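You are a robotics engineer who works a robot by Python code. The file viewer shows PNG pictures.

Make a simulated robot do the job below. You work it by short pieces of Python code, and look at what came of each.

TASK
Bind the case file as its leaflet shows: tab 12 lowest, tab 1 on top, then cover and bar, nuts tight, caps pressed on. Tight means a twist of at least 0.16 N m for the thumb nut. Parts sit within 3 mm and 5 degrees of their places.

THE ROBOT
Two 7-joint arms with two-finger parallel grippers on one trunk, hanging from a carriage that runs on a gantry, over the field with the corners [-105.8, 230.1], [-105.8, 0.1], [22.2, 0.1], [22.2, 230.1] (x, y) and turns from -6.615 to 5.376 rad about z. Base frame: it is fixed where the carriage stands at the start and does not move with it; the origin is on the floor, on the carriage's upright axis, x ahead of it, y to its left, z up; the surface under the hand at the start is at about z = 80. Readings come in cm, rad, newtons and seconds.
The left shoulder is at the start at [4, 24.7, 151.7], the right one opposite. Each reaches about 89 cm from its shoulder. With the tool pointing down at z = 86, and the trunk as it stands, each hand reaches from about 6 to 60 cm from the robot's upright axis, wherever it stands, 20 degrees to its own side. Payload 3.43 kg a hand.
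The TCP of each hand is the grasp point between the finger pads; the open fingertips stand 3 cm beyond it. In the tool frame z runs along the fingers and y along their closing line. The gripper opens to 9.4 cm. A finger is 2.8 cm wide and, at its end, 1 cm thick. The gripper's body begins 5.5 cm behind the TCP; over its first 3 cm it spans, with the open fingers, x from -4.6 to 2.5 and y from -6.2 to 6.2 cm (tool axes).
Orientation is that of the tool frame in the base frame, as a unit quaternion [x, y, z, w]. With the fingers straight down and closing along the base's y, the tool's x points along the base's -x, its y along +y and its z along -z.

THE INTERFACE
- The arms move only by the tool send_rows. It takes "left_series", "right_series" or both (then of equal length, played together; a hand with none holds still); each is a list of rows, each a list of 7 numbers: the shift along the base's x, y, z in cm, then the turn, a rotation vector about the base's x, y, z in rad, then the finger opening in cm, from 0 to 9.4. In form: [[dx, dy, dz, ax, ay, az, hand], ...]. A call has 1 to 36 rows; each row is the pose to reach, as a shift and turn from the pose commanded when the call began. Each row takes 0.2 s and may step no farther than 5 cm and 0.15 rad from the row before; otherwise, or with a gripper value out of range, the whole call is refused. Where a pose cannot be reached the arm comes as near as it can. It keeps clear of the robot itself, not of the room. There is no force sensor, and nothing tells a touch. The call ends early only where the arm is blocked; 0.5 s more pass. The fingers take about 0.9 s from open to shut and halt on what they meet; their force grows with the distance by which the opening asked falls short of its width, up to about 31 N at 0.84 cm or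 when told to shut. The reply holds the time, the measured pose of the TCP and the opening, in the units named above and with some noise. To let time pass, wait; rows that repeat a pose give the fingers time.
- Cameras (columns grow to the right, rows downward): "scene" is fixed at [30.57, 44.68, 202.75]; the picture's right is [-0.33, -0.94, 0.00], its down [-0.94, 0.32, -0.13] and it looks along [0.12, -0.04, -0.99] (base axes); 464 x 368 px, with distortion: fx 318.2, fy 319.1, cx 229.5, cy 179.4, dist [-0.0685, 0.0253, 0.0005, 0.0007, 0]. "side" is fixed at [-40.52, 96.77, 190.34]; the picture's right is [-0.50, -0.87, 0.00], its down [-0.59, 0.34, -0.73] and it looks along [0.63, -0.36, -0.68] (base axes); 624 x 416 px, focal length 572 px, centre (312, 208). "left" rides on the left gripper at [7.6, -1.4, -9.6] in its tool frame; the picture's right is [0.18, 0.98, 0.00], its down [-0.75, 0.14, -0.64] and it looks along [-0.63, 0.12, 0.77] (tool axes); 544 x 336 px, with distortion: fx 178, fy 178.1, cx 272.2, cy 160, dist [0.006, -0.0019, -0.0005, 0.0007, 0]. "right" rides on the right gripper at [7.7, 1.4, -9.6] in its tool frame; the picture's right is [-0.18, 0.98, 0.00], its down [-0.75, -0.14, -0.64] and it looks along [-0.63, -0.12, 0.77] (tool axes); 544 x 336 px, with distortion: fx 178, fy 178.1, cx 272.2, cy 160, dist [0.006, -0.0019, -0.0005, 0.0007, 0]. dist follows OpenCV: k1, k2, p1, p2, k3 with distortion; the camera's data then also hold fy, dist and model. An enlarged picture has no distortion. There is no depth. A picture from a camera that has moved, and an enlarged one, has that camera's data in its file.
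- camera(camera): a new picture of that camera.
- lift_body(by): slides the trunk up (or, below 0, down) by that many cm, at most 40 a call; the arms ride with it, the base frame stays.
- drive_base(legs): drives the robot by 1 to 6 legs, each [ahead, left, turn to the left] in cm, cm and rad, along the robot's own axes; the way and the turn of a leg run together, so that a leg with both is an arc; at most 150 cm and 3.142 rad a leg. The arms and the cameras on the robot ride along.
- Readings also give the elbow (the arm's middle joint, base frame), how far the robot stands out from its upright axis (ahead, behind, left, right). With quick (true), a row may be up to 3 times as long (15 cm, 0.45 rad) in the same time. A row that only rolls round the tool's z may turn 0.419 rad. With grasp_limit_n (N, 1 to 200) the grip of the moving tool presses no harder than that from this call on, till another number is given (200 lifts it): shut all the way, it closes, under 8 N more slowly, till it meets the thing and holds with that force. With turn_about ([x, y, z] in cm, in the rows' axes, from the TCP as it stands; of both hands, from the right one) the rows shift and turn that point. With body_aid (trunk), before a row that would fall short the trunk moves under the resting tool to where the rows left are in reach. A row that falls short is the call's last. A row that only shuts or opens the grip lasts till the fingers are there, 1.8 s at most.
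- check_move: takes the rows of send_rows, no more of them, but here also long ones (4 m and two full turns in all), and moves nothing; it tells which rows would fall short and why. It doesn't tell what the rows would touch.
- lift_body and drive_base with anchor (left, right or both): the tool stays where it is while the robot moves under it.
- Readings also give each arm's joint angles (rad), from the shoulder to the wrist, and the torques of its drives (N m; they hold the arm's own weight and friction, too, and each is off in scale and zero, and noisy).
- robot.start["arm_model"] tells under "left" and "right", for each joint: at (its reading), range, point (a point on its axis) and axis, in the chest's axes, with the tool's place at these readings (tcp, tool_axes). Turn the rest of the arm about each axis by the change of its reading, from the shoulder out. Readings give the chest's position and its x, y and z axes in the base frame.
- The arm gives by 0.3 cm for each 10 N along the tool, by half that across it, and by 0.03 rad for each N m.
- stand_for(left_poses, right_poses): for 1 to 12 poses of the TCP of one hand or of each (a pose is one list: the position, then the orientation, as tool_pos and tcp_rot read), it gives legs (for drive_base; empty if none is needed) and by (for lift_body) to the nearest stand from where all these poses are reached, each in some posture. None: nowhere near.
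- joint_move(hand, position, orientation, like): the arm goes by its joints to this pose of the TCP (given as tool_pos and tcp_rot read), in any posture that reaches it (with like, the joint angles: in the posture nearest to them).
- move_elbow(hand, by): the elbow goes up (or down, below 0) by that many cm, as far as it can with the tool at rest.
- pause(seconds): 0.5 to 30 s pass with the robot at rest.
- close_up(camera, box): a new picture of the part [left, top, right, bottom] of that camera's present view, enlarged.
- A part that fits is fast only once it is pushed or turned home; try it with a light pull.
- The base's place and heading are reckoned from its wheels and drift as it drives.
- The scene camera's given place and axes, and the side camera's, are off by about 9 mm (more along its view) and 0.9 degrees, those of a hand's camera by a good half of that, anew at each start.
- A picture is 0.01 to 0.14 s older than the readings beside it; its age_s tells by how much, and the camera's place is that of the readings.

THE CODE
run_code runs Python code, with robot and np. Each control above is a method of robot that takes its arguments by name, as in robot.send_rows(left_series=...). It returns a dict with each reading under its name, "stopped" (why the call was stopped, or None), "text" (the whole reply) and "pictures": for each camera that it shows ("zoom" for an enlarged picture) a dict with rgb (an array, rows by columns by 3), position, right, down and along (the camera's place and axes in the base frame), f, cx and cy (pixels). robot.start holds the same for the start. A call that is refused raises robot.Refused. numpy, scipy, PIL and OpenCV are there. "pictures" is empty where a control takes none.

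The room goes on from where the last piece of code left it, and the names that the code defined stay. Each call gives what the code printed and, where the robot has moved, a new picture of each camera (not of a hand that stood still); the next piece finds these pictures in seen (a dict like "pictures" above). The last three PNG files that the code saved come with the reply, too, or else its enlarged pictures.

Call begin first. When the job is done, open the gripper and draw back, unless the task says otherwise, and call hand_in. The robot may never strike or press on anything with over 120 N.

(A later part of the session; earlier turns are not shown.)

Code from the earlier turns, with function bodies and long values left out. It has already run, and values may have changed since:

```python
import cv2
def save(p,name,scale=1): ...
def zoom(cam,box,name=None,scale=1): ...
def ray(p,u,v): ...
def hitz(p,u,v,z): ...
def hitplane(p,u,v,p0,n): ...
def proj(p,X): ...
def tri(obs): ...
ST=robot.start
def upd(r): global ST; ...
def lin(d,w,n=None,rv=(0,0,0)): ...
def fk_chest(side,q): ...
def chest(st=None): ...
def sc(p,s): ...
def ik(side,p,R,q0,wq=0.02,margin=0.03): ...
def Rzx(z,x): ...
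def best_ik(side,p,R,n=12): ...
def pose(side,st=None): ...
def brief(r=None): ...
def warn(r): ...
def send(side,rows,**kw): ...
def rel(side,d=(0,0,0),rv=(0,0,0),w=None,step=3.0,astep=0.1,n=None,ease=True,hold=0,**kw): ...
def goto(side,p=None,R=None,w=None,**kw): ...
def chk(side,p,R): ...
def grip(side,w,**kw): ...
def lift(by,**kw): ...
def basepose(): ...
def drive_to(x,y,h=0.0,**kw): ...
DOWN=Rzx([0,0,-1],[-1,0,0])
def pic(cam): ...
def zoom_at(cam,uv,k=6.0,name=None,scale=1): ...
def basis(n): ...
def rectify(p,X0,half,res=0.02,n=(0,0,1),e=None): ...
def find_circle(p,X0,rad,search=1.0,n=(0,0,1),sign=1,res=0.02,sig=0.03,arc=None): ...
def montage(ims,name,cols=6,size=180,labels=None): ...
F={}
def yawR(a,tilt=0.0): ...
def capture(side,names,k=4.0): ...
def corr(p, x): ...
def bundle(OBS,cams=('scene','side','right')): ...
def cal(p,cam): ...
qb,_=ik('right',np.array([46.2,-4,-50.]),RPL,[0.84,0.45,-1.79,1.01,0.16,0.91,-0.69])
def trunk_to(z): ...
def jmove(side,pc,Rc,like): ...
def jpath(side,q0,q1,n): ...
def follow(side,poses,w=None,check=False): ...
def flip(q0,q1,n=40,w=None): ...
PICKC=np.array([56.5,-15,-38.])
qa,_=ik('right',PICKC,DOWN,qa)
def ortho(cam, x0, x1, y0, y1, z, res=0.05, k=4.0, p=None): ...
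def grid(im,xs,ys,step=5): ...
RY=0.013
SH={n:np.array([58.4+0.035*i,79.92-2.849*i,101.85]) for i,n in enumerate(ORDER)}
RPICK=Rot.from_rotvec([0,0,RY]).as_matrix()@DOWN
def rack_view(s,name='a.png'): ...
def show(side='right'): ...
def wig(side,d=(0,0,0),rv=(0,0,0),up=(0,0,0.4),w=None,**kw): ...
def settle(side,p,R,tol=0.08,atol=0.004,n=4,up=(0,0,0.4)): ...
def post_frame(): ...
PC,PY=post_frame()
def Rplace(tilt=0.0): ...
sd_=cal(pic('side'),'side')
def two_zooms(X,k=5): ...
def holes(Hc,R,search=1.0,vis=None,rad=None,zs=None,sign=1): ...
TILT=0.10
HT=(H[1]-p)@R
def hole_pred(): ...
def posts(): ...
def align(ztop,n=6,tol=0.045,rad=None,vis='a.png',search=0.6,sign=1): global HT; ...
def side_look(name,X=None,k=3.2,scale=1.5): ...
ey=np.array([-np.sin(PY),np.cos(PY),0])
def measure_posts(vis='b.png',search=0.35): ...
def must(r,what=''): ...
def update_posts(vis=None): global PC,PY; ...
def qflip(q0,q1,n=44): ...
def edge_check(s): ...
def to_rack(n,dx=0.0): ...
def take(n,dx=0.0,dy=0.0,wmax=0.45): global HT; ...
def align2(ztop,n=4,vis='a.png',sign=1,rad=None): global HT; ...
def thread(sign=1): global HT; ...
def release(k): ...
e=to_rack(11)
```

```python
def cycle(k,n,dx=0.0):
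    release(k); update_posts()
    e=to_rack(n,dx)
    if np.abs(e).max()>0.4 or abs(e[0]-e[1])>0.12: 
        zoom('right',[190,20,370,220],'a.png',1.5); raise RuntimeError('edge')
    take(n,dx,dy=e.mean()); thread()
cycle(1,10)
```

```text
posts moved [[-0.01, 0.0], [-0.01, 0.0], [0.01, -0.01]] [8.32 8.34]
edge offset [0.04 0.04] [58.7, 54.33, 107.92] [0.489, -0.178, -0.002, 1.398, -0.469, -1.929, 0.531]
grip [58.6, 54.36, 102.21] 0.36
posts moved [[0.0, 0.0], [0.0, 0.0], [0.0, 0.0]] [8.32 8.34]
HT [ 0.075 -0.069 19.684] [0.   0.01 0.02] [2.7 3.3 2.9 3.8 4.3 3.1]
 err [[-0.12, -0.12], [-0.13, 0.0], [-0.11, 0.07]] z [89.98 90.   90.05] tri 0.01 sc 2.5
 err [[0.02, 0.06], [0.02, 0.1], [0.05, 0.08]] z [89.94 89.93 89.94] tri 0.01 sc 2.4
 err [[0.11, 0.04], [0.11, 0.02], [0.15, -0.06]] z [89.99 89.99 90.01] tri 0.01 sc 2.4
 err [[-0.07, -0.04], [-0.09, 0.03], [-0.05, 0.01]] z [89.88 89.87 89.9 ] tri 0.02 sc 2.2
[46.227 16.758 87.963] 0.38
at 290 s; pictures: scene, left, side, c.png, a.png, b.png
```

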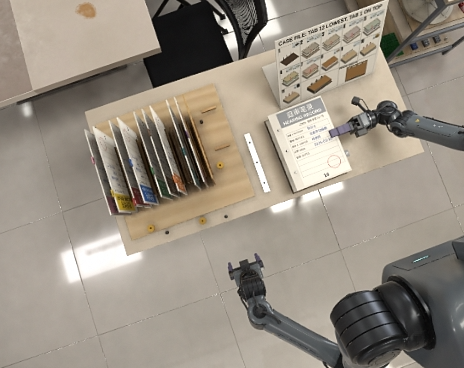

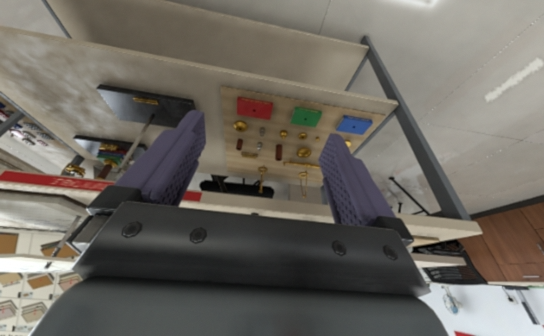

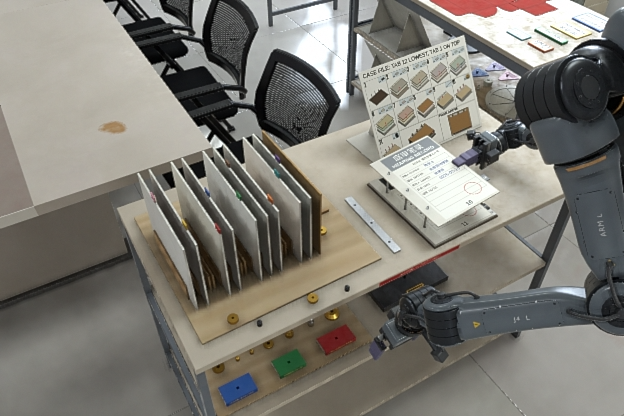

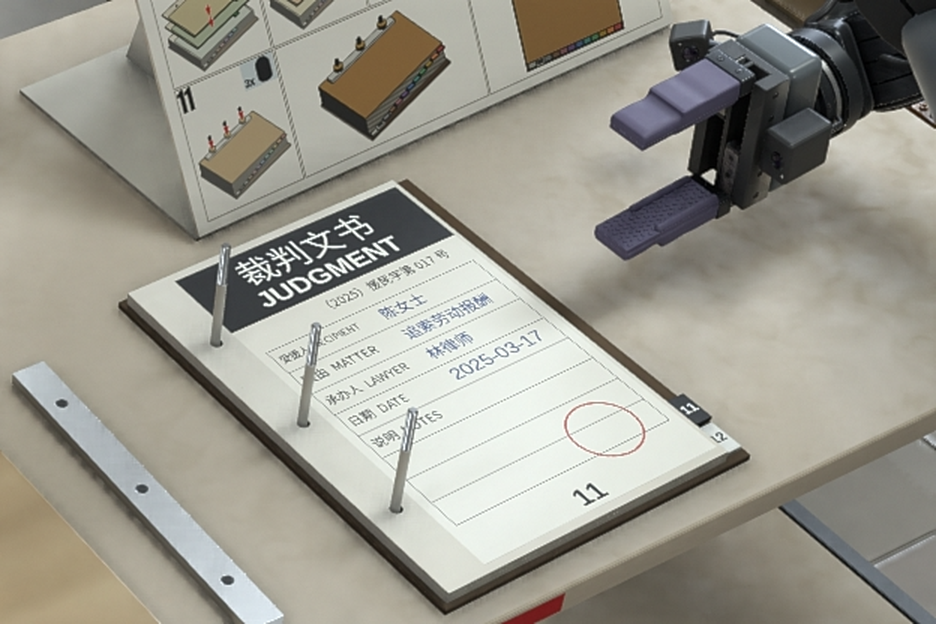

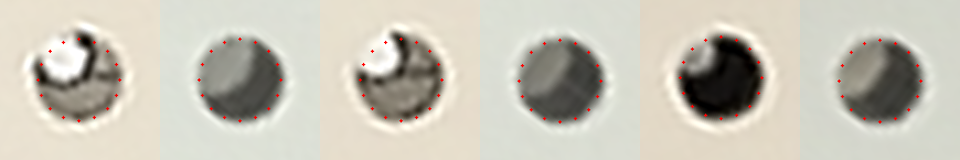

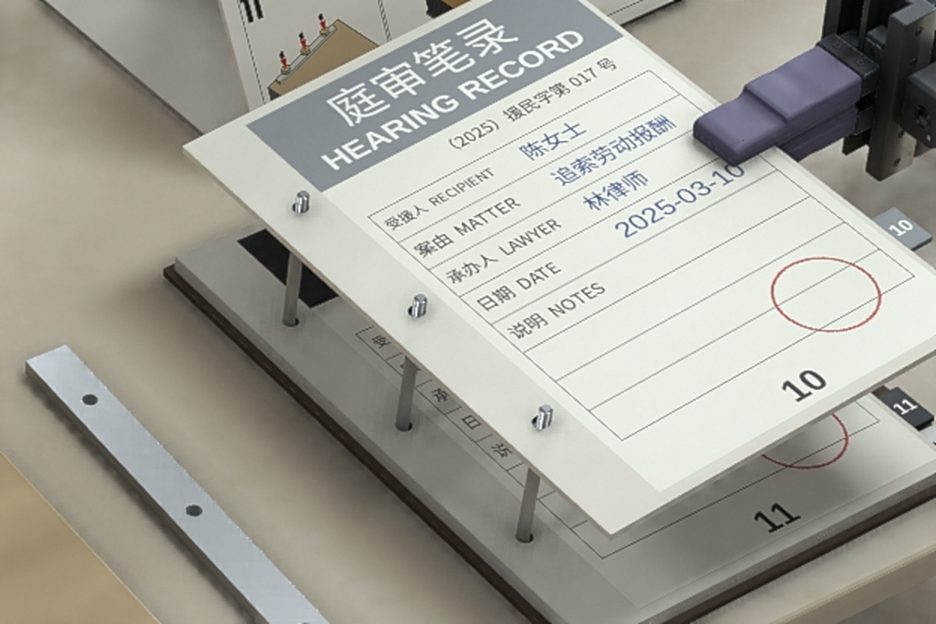

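```python
cycle(2,9)
```

```text
!! None ['right hand out of reach, approached as far as the arm can: row 10 (row 10: the arm is stretched; short by 0.3 cm and 0.0 rad)']
Traceback (most recent call last):
  File "code37", line 1, in <module>
    cycle(2,9)
    ~~~~~^^^^^
  File "code36", line 3, in cycle
    release(k); update_posts()
    ~~~~~~~^^^
  File "code34", line 72, in release
    must(rel('right',[0,0,zT-ST['right_tool_pos'][2]],step=0.35,ease=False,hold=1))
    ~~~~^^^^^^^^^^^^^^^^^^^^^^^^^^^^^^^^^^^^^^^^^^^^^^^^^^^^^^^^^^^^^^^^^^^^^^^^^^^
  File "code34", line 3, in must
    if r is False or (isinstance(r,dict) and r.get('bad')): raise RuntimeError('stop: '+what)
                                                            ^^^^^^^^^^^^^^^^^^^^^^^^^^^^^^^^^
RuntimeError: stop:
at 293 s; pictures: scene, right, side
```

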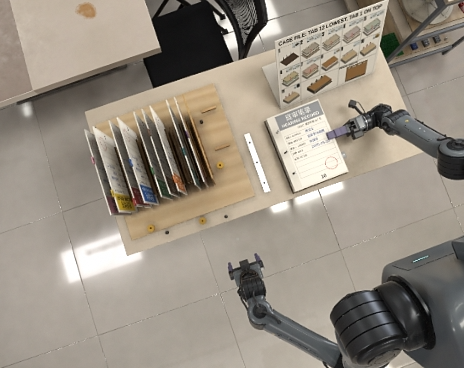

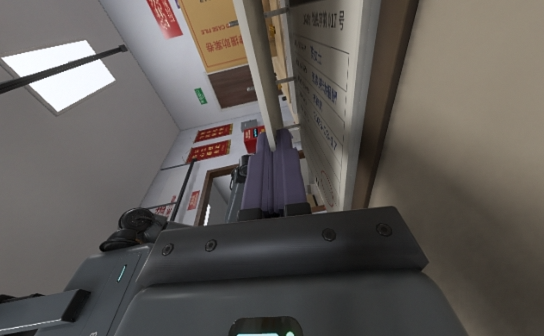

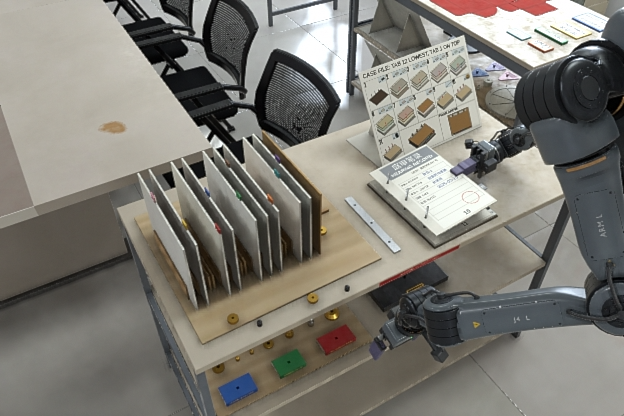

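```python
brief()
p,R=pose('right'); print(chk('right',p+[0.16,-6,0],R)); print(chk('right',p+[0.16,-6,0.5],R))
```

```text
left [12.37, 44.71, 82.22] [0.003, 0.99, 0.001, 0.143] 9.35 [-0.73, -0.108, 0.733, 1.817, -0.784, -0.735, 0.073]
right [46.86, -2.91, 86.62] [0.743, 0.011, -0.01, -0.669] 0.34 [0.672, 0.072, -1.663, 0.145, 0.007, 1.436, -0.895]
base [-0.12, 2.78, -0.002] [0.17, 2.85, 143.9] [1.0, -0.0046, -0.0002] t 292.9
every row is in reach
every row is in reach
at 293 s; pictures: scene, side
```

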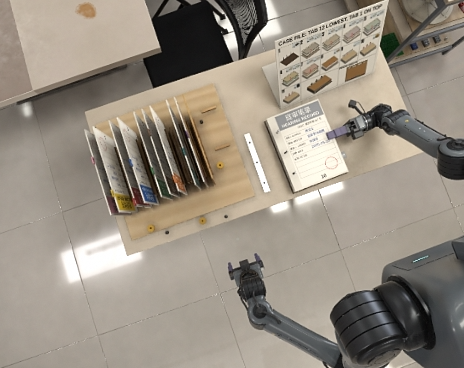

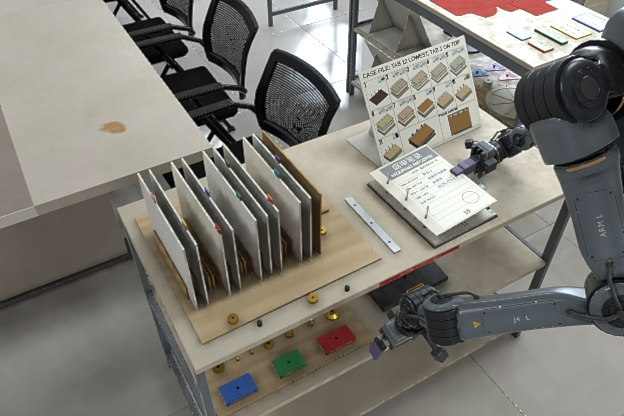

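```python
def release(k,lower=True):
    zt=80.3+0.4*k; zT=max(86.5,zt+1.9+0.9); w=2*(zT-1.9-zt)-0.1
    if lower: must(rel('right',[0,0,zT-ST['right_tool_pos'][2]],step=0.35,ease=False,hold=1))
    ws=[1.0]+list(np.linspace(1.0,w,max(2,int((w-1)/0.6)+1))[1:])
    must(send('right',[[0,0,0,0,0,0,x] for x in ws]))
    ey=np.array([-np.sin(PY),np.cos(PY),0])
    must(rel('right',-ey*6+[0,0,0.2],step=0.8)); must(rel('right',[0,0,3]))
    side_look('c.png')
def thread(sign=1):
    global HT
    update_posts()
    must(drive_to(0,3))
    Rp=Rplace(TILT); tp=PC+[0,0.02,3.0]-Rp@HT
    must(goto('right',[tp[0],tp[1],chest()[0][2]-44.5],Rp)); must(lift(tp[2]-ST['right_tool_pos'][2]))
    must(goto('right',tp,Rp)); wig('right')
    Hc,R=hole_pred(); H,e,s_=holes(Hc,R,1.0,None,sign=sign); p,_=pose('right'); HT=(H.mean(0)-p)@R; print('HT',HT,e.round(2),s_.round(1))
    if e.max()>0.1 or s_.min()<1.0: raise RuntimeError('hole measure')
    must(rel('right',PC+[0,0.02,1.1]-H.mean(0),n=3)); wig('right')
    align2(PC[2]+1.05,sign=sign,vis=None)
    must(rel('right',[0,0,-2.0],n=12,ease=False,hold=1))
    Hc,R=hole_pred(); print(Hc,ST['right_width'],ST['right_joint angles'])
    zoom_at('side',proj(sd_,Hc+[0,-3,-1])[0],4.2,'b.png',1.5)
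def cycle(k,n,dx=0.0,lower=True):
    release(k,lower); update_posts()
    e=to_rack(n,dx)
    if np.abs(e).max()>0.4 or abs(e[0]-e[1])>0.12: 
        zoom('right',[190,20,370,220],'a.png',1.5); raise RuntimeError('edge')
    take(n,dx,dy=e.mean()); thread()
cycle(2,9,lower=False)
```

```text
posts moved [[0.01, 0.07], [0.01, 0.04], [0.0, 0.02]] [8.32 8.33]
edge offset [-0.08 -0.08] [58.75, 59.93, 107.98] [0.499, -0.157, 0.012, 1.398, -0.435, -1.929, 0.473]
grip [58.74, 59.72, 102.16] 0.7
Traceback (most recent call last):
  File "code39", line 30, in <module>
    cycle(2,9,lower=False)
    ~~~~~^^^^^^^^^^^^^^^^^
  File "code39", line 29, in cycle
    take(n,dx,dy=e.mean()); thread()
    ~~~~^^^^^^^^^^^^^^^^^^
  File "code34", line 37, in take
    if not 0.15<ST['right_width']<wmax: raise RuntimeError('width')
                                        ^^^^^^^^^^^^^^^^^^^^^^^^^^^
RuntimeError: width
at 327 s; pictures: scene, right, left, side, c.png
```

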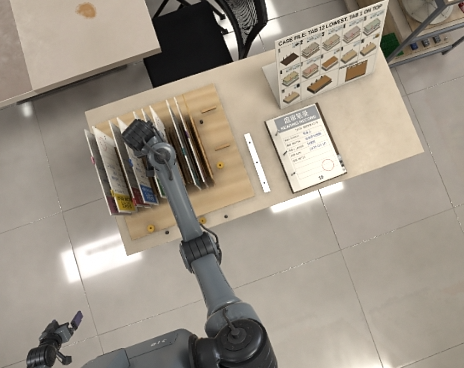

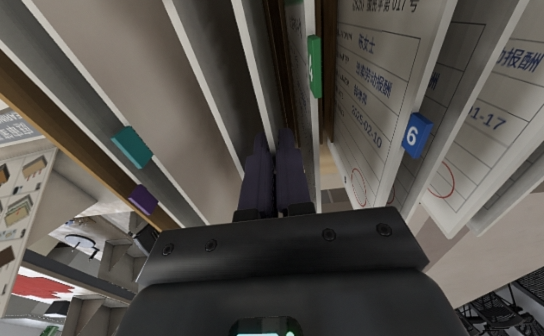

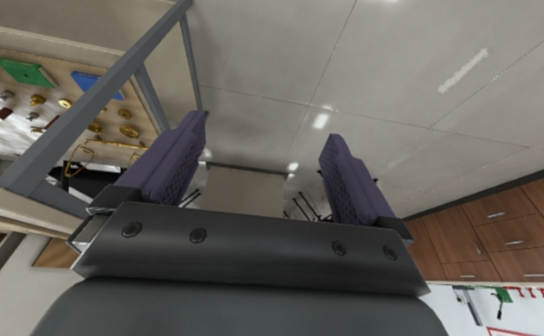

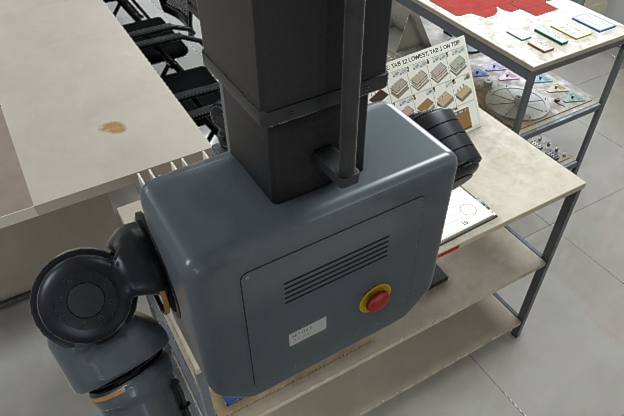

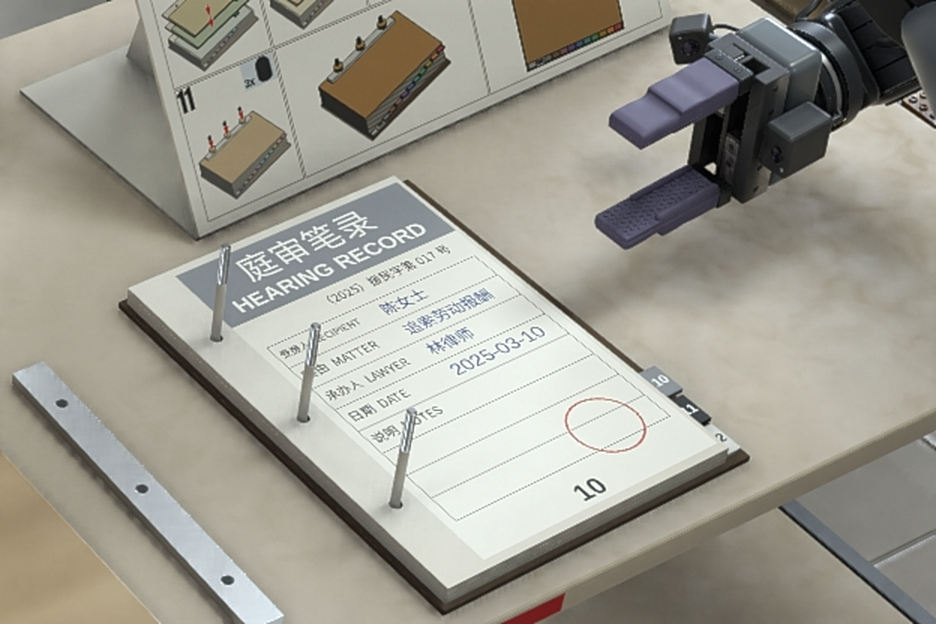

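```python
def take(n,dx=0.0,dy=0.0,wmax=0.45,first=True,zg=102.42):
    global HT
    s=SH[n]
    if first: must(lift(103.0-ST['right_tool_pos'][2]))
    for k in range(3):
        p,_=pose('right'); must(rel('right',np.array([s[0]+dx,s[1]+dx*RY+dy,zg+0.12*k])-p,n=3,hold=1))
        grip('right',0); print('grip',ST['right_tool_pos'],ST['right_width'])
        if 0.15<ST['right_width']<wmax: break
        grip('right',1.4)
    else: raise RuntimeError('width')
    HT=np.array([dx+0.1,-0.12,19.72+ST['right_tool_pos'][2]-102.27])
    must(lift(4)); must(trunk_to(162.5)); b=basepose(); must(drive_to(-32+dx,b[1],b[2])); must(drive_to(-30,6))
    if not 0.15<ST['right_width']<wmax: raise RuntimeError('width')
    c,C=chest(); must(goto('right',c+C@PICKC,C@DOWN)); qflip(qa,qb)
grip('right',1.4); take(9,dy=-0.08,first=False); thread()
```

```text
grip [58.39, 60.14, 102.38] 0.34
posts moved [[0.0, 0.0], [0.0, -0.01], [0.0, 0.0]] [8.32 8.33]
HT [-0.015 -0.055 19.728] [0.   0.01 0.02] [3.  3.1 3.  3.3 3.7 3.1]
 err [[0.02, -0.03], [0.01, 0.04], [0.03, 0.08]] z [90.03 90.05 90.07] tri 0.01 sc 2.4
 err [[0.08, 0.1], [0.08, 0.09], [0.1, 0.06]] z [89.84 89.87 89.9 ] tri 0.01 sc 2.3
 err [[0.0, 0.0], [-0.0, -0.0], [0.03, -0.03]] z [89.87 89.89 89.93] tri 0.01 sc 2.2
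 err [[0.08, -0.05], [0.07, -0.04], [0.09, -0.06]] z [89.93 89.94 89.98] tri 0.01 sc 2.2
[46.098 16.96  87.981] 0.34 [0.878, 0.513, -1.927, 1.016, 0.41, 0.995, -0.51]
at 368 s; pictures: scene, right, left, side, b.png
```

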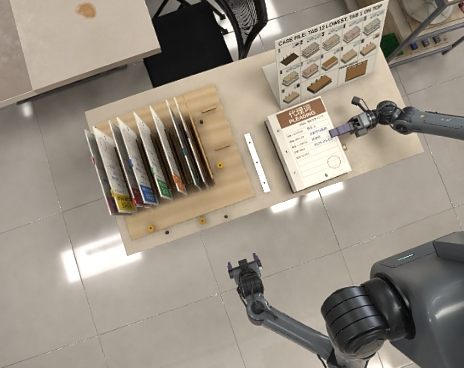

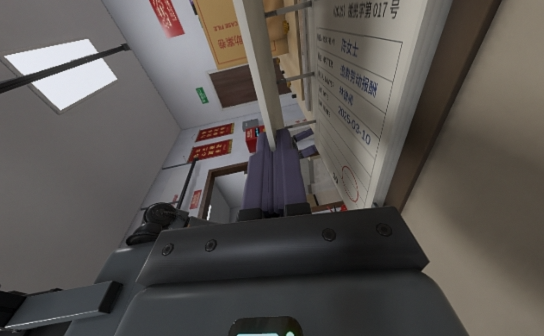

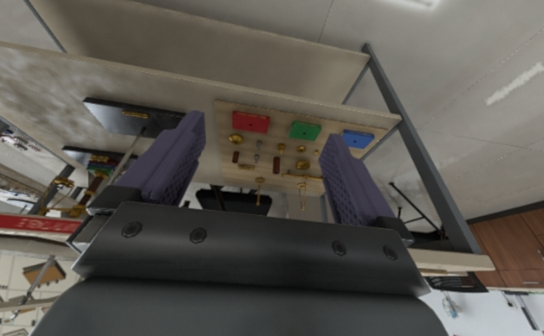

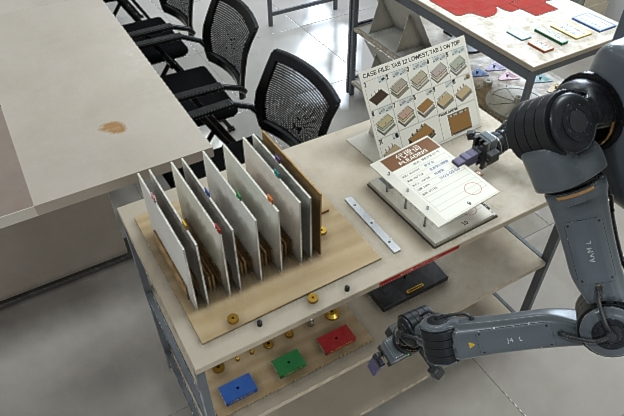

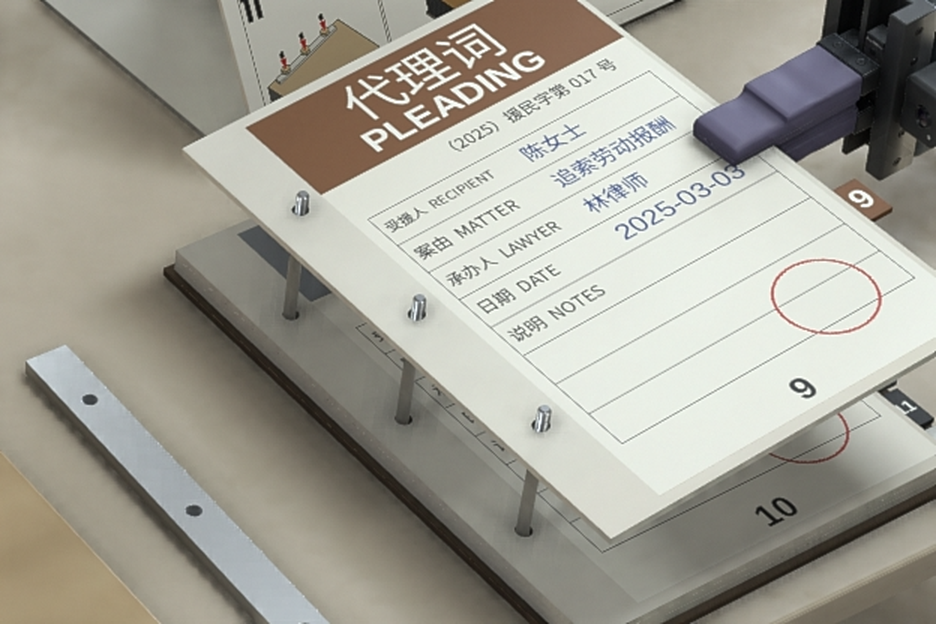

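```python
cycle(3,8)
```

```text
posts moved [[0.0, 0.01], [0.0, 0.01], [0.01, -0.01]] [8.32 8.34]
edge offset [0. 0.] [58.51, 79.83, 107.99] [0.487, -0.162, -0.021, 1.401, -0.398, -1.923, 0.456]
grip [58.38, 79.88, 102.34] 0.35
posts moved [[-0.01, -0.01], [-0.01, 0.0], [-0.01, 0.0]] [8.32 8.34]
HT [ 0.077 -0.078 19.725] [0.01 0.01 0.01] [2.8 3.1 2.8 3.4 4.1 3.3]
 err [[-0.0, 0.1], [-0.0, 0.11], [0.03, 0.06]] z [89.95 89.98 90.02] tri 0.01 sc 2.4
 err [[0.08, 0.03], [0.07, 0.06], [0.11, -0.0]] z [89.91 89.93 89.98] tri 0.01 sc 2.4
 err [[-0.14, -0.1], [-0.16, -0.01], [-0.13, 0.03]] z [90.05 90.02 90.03] tri 0.01 sc 2.5
 err [[0.01, -0.12], [-0.03, -0.04], [0.01, -0.05]] z [89.91 89.86 89.89] tri 0.01 sc 2.3
[46.492 16.778 87.863] 0.35 [0.88, 0.506, -1.927, 1.019, 0.417, 0.986, -0.501]
at 445 s; pictures: scene, left, side, c.png, b.png
```

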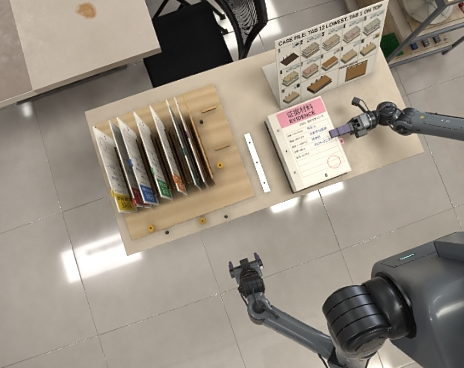

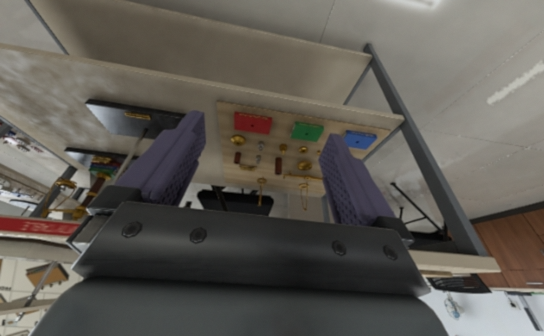

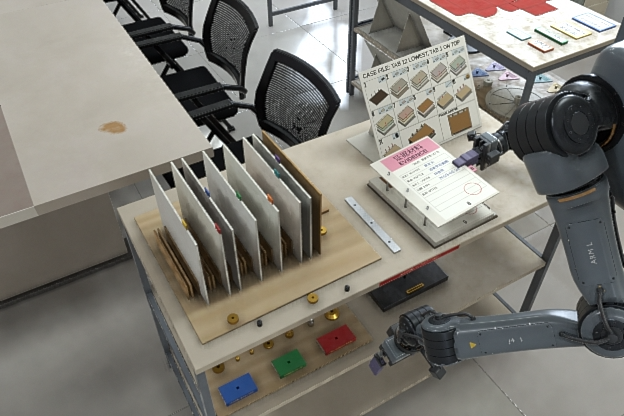

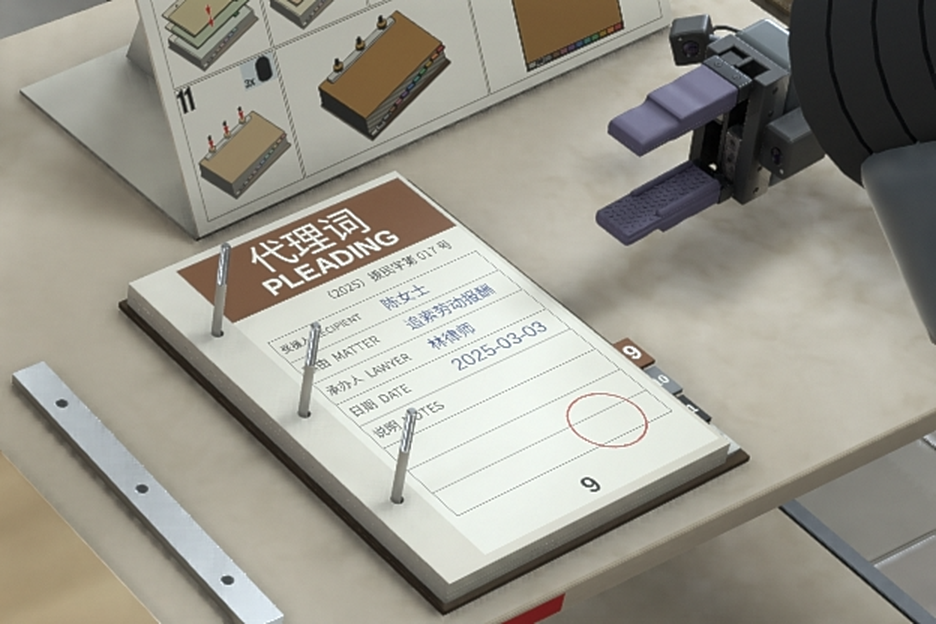

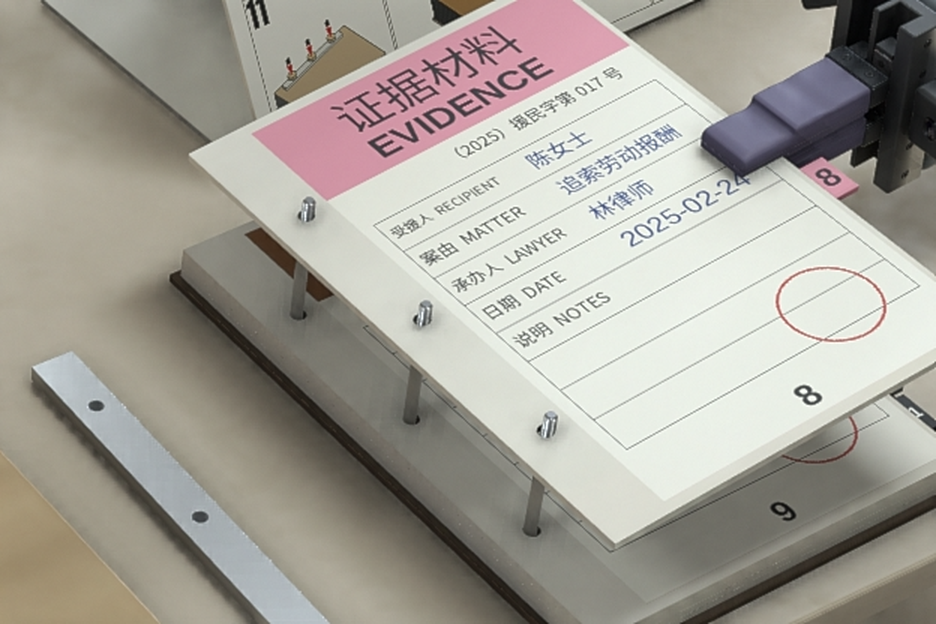

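```python
cycle(4,7,dx=-1.8)
```

```text
posts moved [[0.0, 0.0], [0.01, -0.01], [-0.01, 0.01]] [8.33 8.32]
edge offset [0.04 0.04] [57.02, 48.5, 108.1] [0.494, -0.162, 0.017, 1.408, -0.445, -1.937, 0.48]
grip [56.94, 48.64, 102.27] 0.39
posts moved [[0.01, 0.0], [0.0, 0.01], [0.01, 0.0]] [8.32 8.33]
HT [-1.716 -0.068 19.573] [0.   0.01 0.02] [2.8 3.2 3.  3.4 3.5 3.2]
 err [[-0.07, 0.04], [-0.06, 0.08], [-0.06, 0.1]] z [90.04 90.07 90.08] tri 0.02 sc 2.4
 err [[-0.12, -0.2], [-0.13, -0.13], [-0.12, -0.11]] z [89.89 89.89 89.92] tri 0.01 sc 3.2
 err [[-0.11, -0.02], [-0.11, 0.03], [-0.1, 0.03]] z [89.93 89.94 89.98] tri 0.02 sc 2.5
 err [[0.17, 0.04], [0.16, 0.01], [0.18, -0.05]] z [89.8  89.84 89.87] tri 0.02 sc 2.5
[45.992 16.814 88.028] 0.39 [0.869, 0.464, -1.908, 0.918, 0.415, 1.038, -0.48]
at 516 s; pictures: scene, right, left, side, c.png, b.png
```

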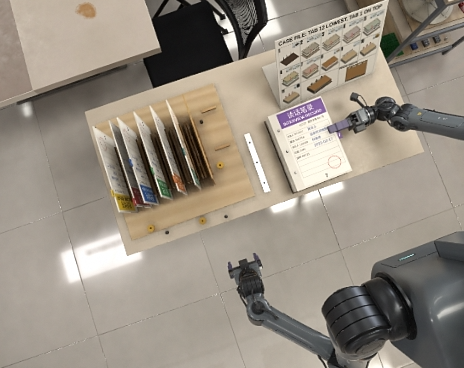

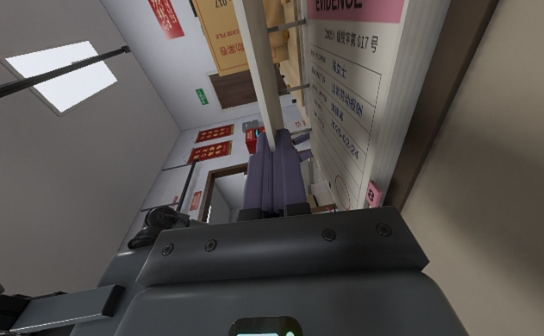

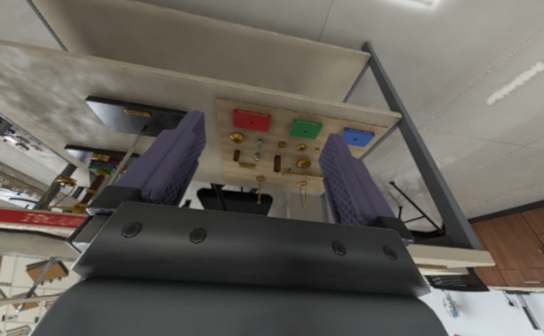

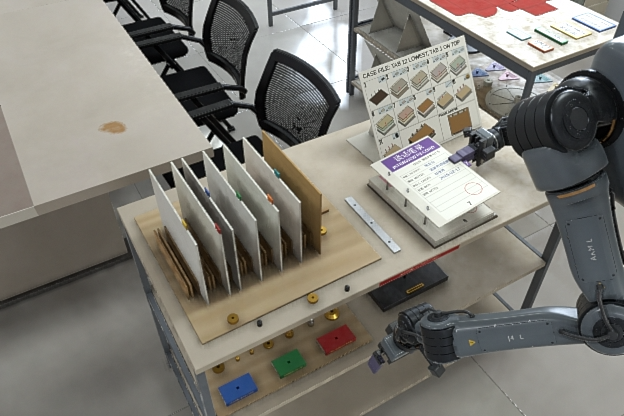

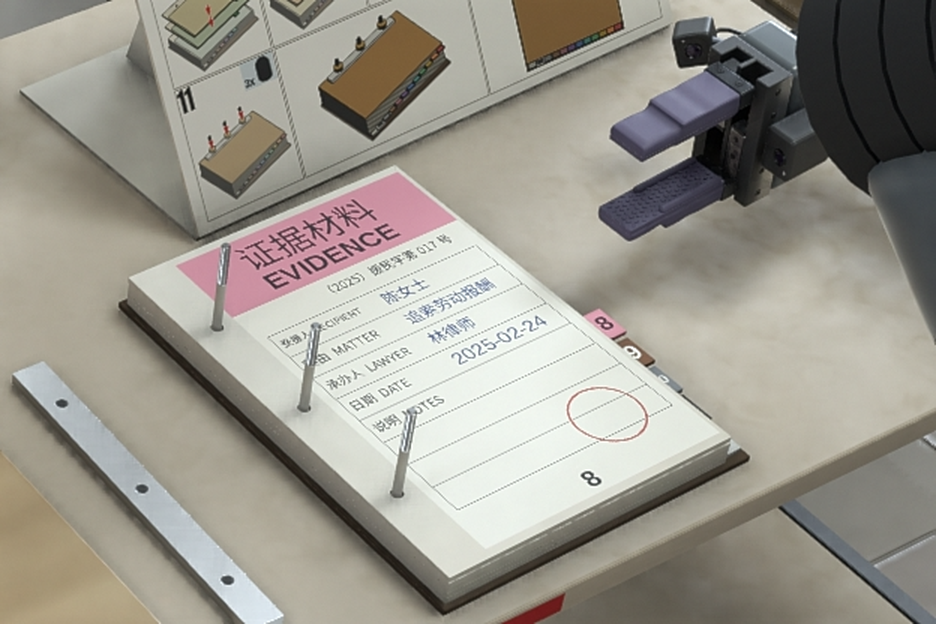

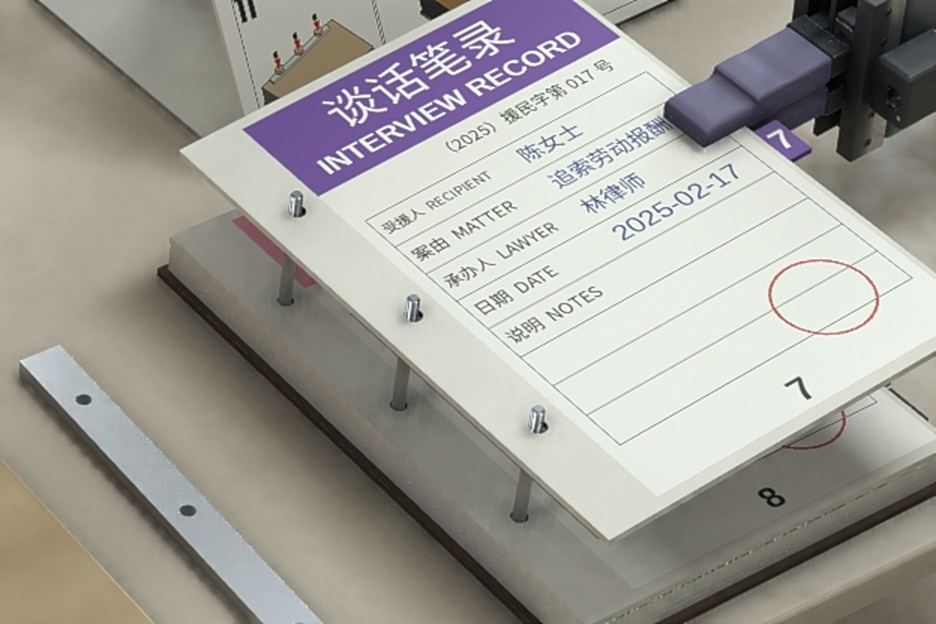

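```python
cycle(5,6,dx=1.8)
```

```text
posts moved [[-0.01, -0.01], [-0.01, -0.01], [0.0, -0.02]] [8.32 8.34]
edge offset [0.02 0.02] [60.28, 68.46, 108.08] [0.494, -0.188, 0.052, 1.415, -0.527, -1.96, 0.522]
grip [60.38, 68.6, 102.33] 0.33
posts moved [[0.0, 0.01], [0.01, 0.01], [0.0, 0.01]] [8.33 8.33]
HT [ 1.832  0.001 19.751] [0.   0.01 0.02] [2.6 3.3 3.2 3.4 4.  3.2]
 err [[-0.0, -0.03], [0.01, 0.01], [0.03, -0.01]] z [90.1  90.07 90.06] tri 0.01 sc 2.4
 err [[0.02, 0.05], [0.02, 0.06], [0.05, -0.01]] z [89.91 89.86 89.87] tri 0.01 sc 2.4
 err [[0.12, 0.0], [0.13, -0.01], [0.16, -0.09]] z [89.94 89.92 89.93] tri 0.02 sc 2.3
 err [[0.05, 0.03], [0.07, 0.01], [0.1, -0.06]] z [90.   89.99 89.98] tri 0.02 sc 2.4
[46.182 16.561 87.941] 0.33 [0.894, 0.536, -2.011, 1.094, 0.496, 0.932, -0.48]
at 587 s; pictures: scene, right, left, side, c.png, b.png
```

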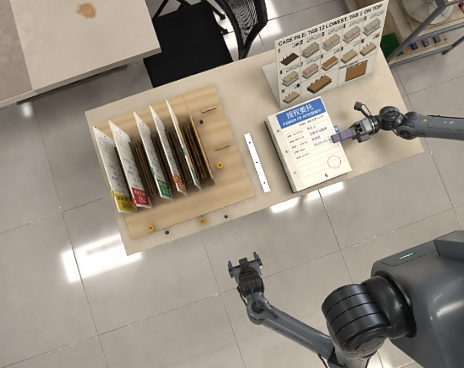

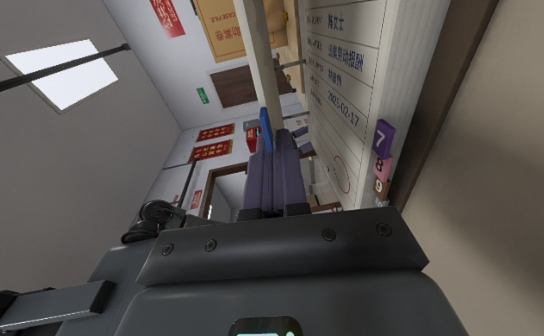

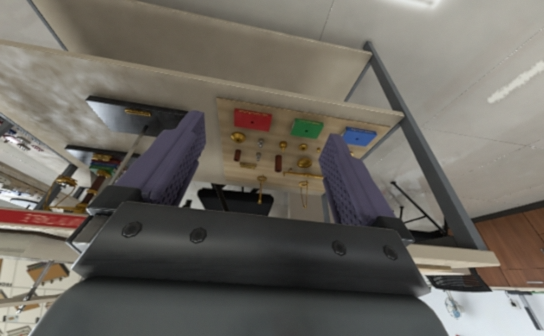

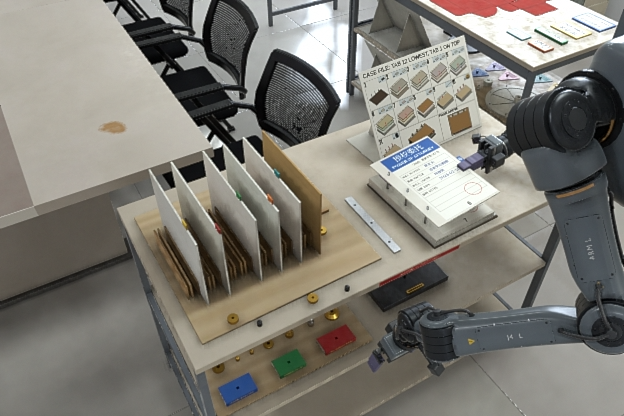

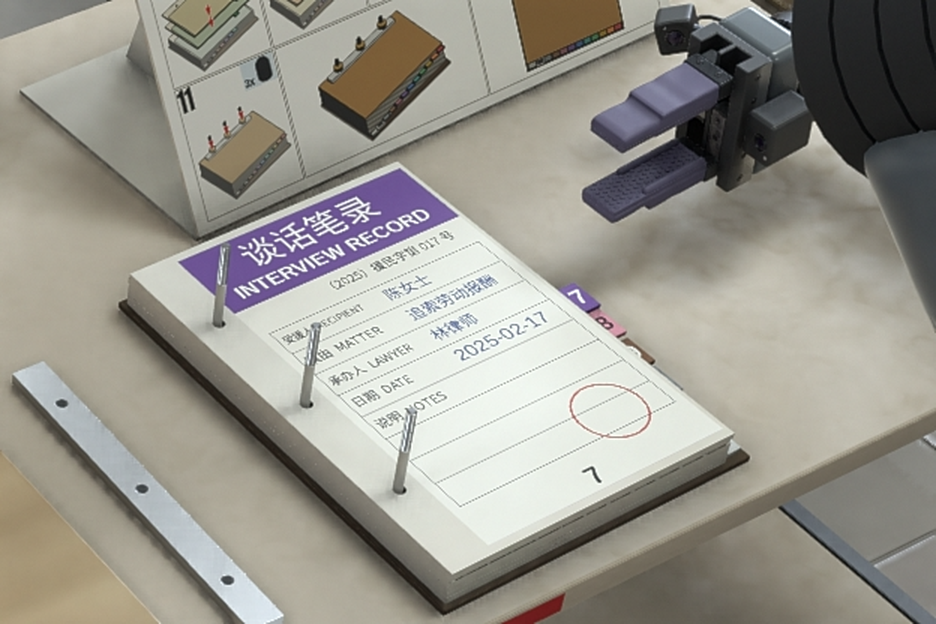

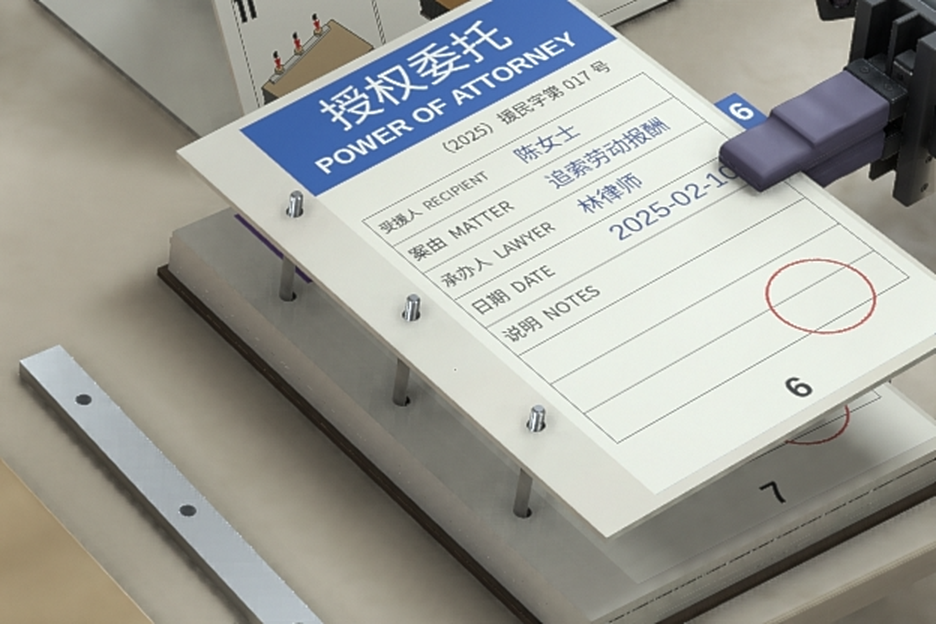

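```python
cycle(6,5)
```

```text
posts moved [[0.0, 0.0], [-0.01, 0.0], [0.0, 0.0]] [8.32 8.34]
edge offset [0.04 0.42] [58.69, 51.42, 107.94] [0.497, -0.195, 0.016, 1.388, -0.52, -1.932, 0.55]
Traceback (most recent call last):
  File "code44", line 1, in <module>
    cycle(6,5)
    ~~~~~^^^^^
  File "code39", line 28, in cycle
    zoom('right',[190,20,370,220],'a.png',1.5); raise RuntimeError('edge')
                                                ^^^^^^^^^^^^^^^^^^^^^^^^^^
RuntimeError: edge
at 616 s; pictures: scene, right, left, side, c.png, a.png
```

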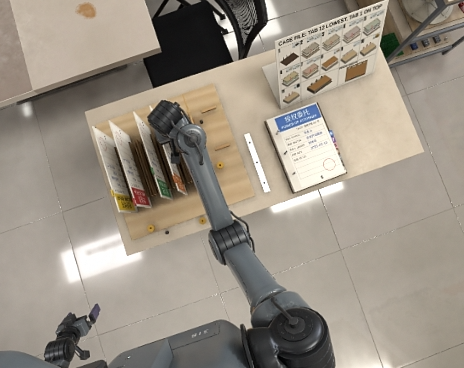

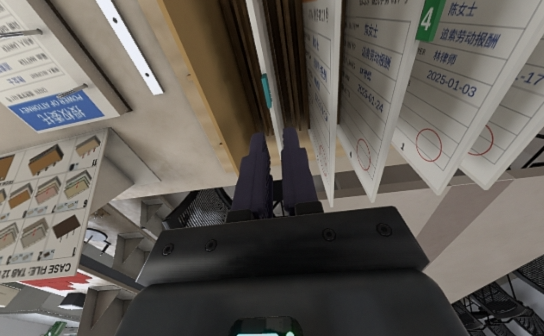

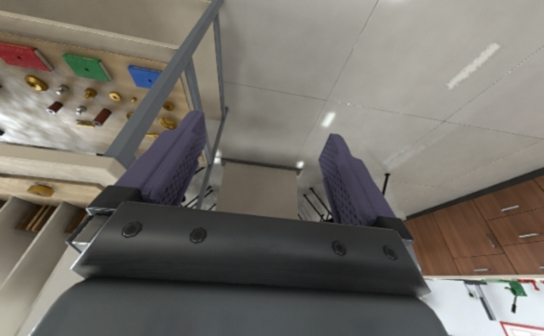

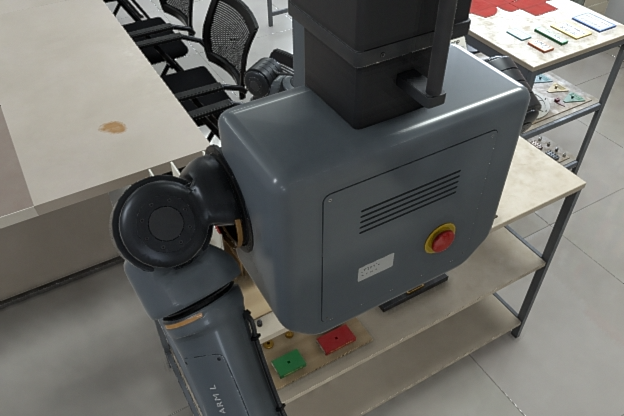

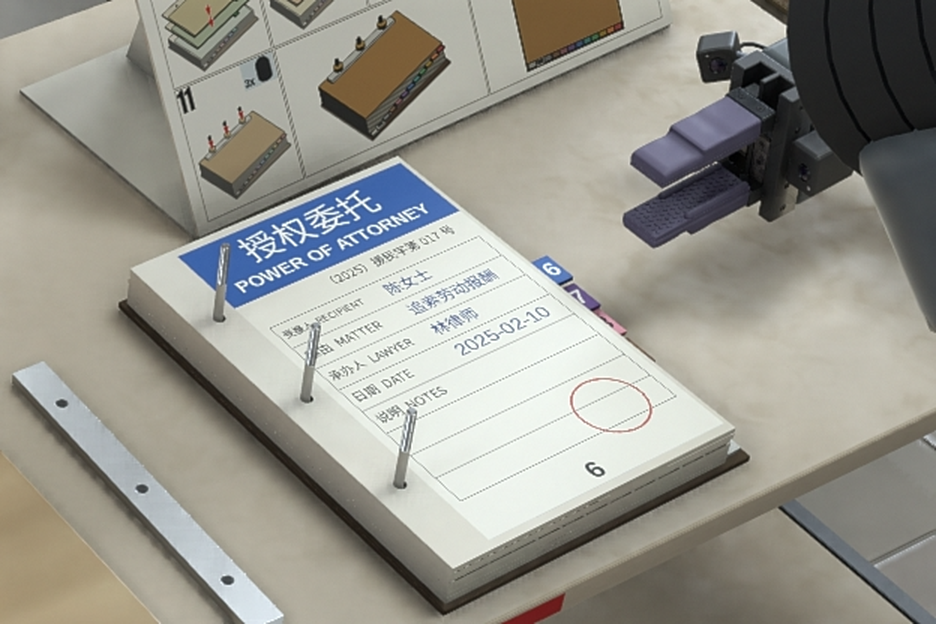

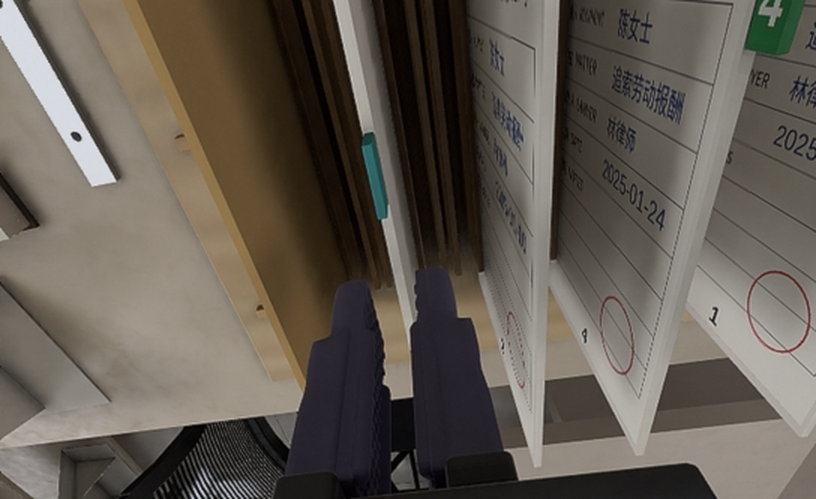

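```python
def cycle(k,n,dx=0.0,lower=True,use=(0,1)):
    release(k,lower); update_posts()
    e=to_rack(n,dx)[list(use)]
    if np.abs(e).max()>0.3 or np.ptp(e)>0.12: 
        zoom('right',[190,20,370,220],'a.png',1.5); raise RuntimeError('edge')
    take(n,dx,dy=e.mean()); thread()
take(5,dy=0.04); thread()
```

```text
grip [58.67, 51.47, 102.43] 0.36
posts moved [[0.0, 0.0], [0.0, 0.0], [0.0, 0.0]] [8.32 8.34]
HT [ 0.045 -0.064 19.803] [0.   0.01 0.01] [3.  3.2 3.1 3.2 4.  3.4]
 err [[0.05, -0.11], [0.04, -0.03], [0.04, 0.02]] z [89.9  89.9  89.88] tri 0.01 sc 3.0
 err [[0.05, 0.05], [0.04, 0.05], [0.08, -0.02]] z [90.12 90.13 90.17] tri 0.01 sc 2.6
 err [[-0.03, 0.09], [-0.04, 0.1], [-0.01, 0.05]] z [89.91 89.93 89.97] tri 0.02 sc 2.4
 err [[-0.09, -0.12], [-0.11, -0.02], [-0.07, -0.0]] z [89.89 89.87 89.93] tri 0.01 sc 2.5
[46.362 16.641 87.801] 0.36 [0.899, 0.504, -2.025, 1.016, 0.567, 0.96, -0.4]
at 656 s; pictures: scene, right, left, side, b.png
```

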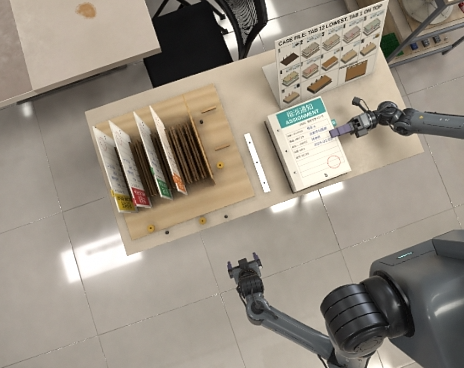

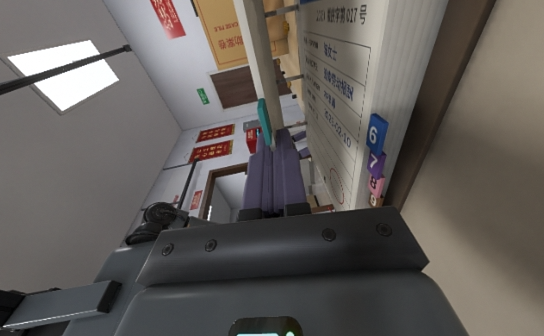

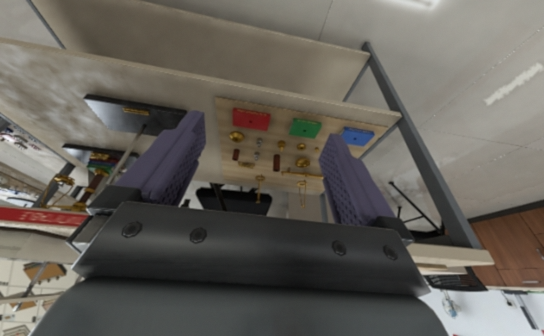

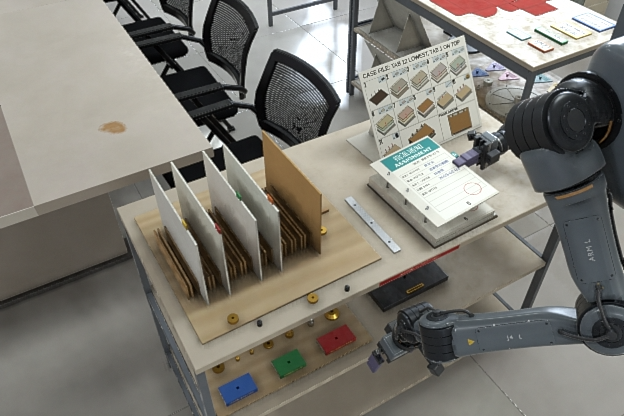

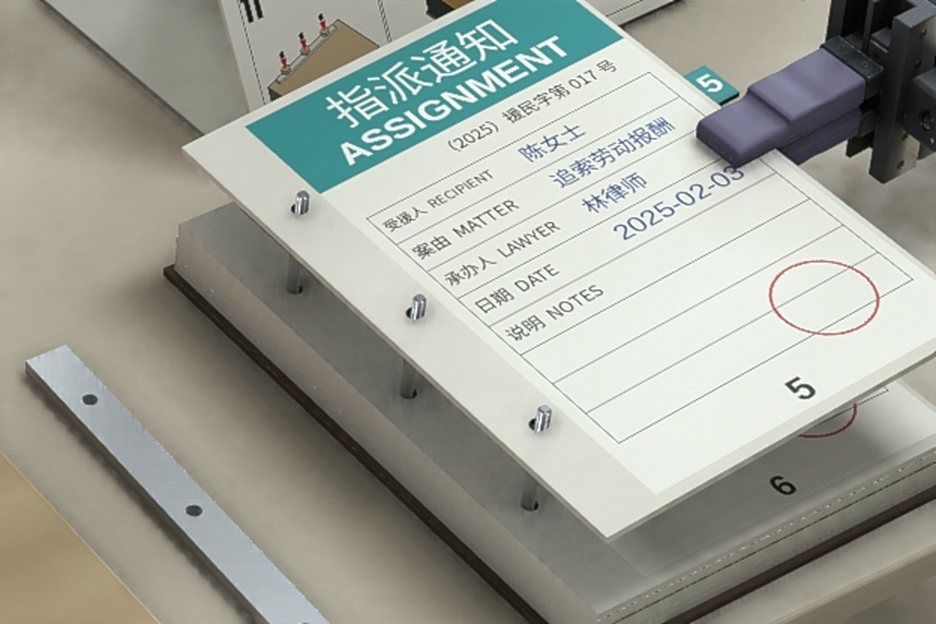

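```python
cycle(7,4,use=(1,))
```

```text
posts moved [[0.0, 0.0], [0.0, 0.0], [-0.01, 0.0]] [8.32 8.33]
edge offset [0.46 0.06] [58.52, 62.76, 107.99] [0.503, -0.211, 0.063, 1.382, -0.611, -1.95, 0.613]
grip [58.71, 62.92, 102.28] 0.34
posts moved [[0.0, 0.0], [0.0, 0.0], [0.0, 0.0]] [8.32 8.33]
HT [ 0.187 -0.096 19.749] [0.   0.01 0.01] [2.9 3.3 3.  3.3 4.  3.3]
 err [[-0.07, -0.07], [-0.08, -0.01], [-0.05, -0.04]] z [89.96 89.97 90.03] tri 0.01 sc 2.5
 err [[-0.01, -0.01], [-0.0, 0.05], [0.01, 0.04]] z [89.98 90.   90.05] tri 0.02 sc 2.5
 err [[-0.03, -0.04], [-0.04, 0.01], [-0.01, 0.0]] z [90.01 90.03 90.07] tri 0.01 sc 2.5
 err [[0.17, -0.01], [0.17, -0.04], [0.18, -0.11]] z [89.95 89.99 90.03] tri 0.02 sc 2.6
[46.074 16.497 87.74 ] 0.34 [0.902, 0.475, -2.042, 0.983, 0.595, 0.965, -0.372]
at 726 s; pictures: scene, left, side, c.png, b.png
```

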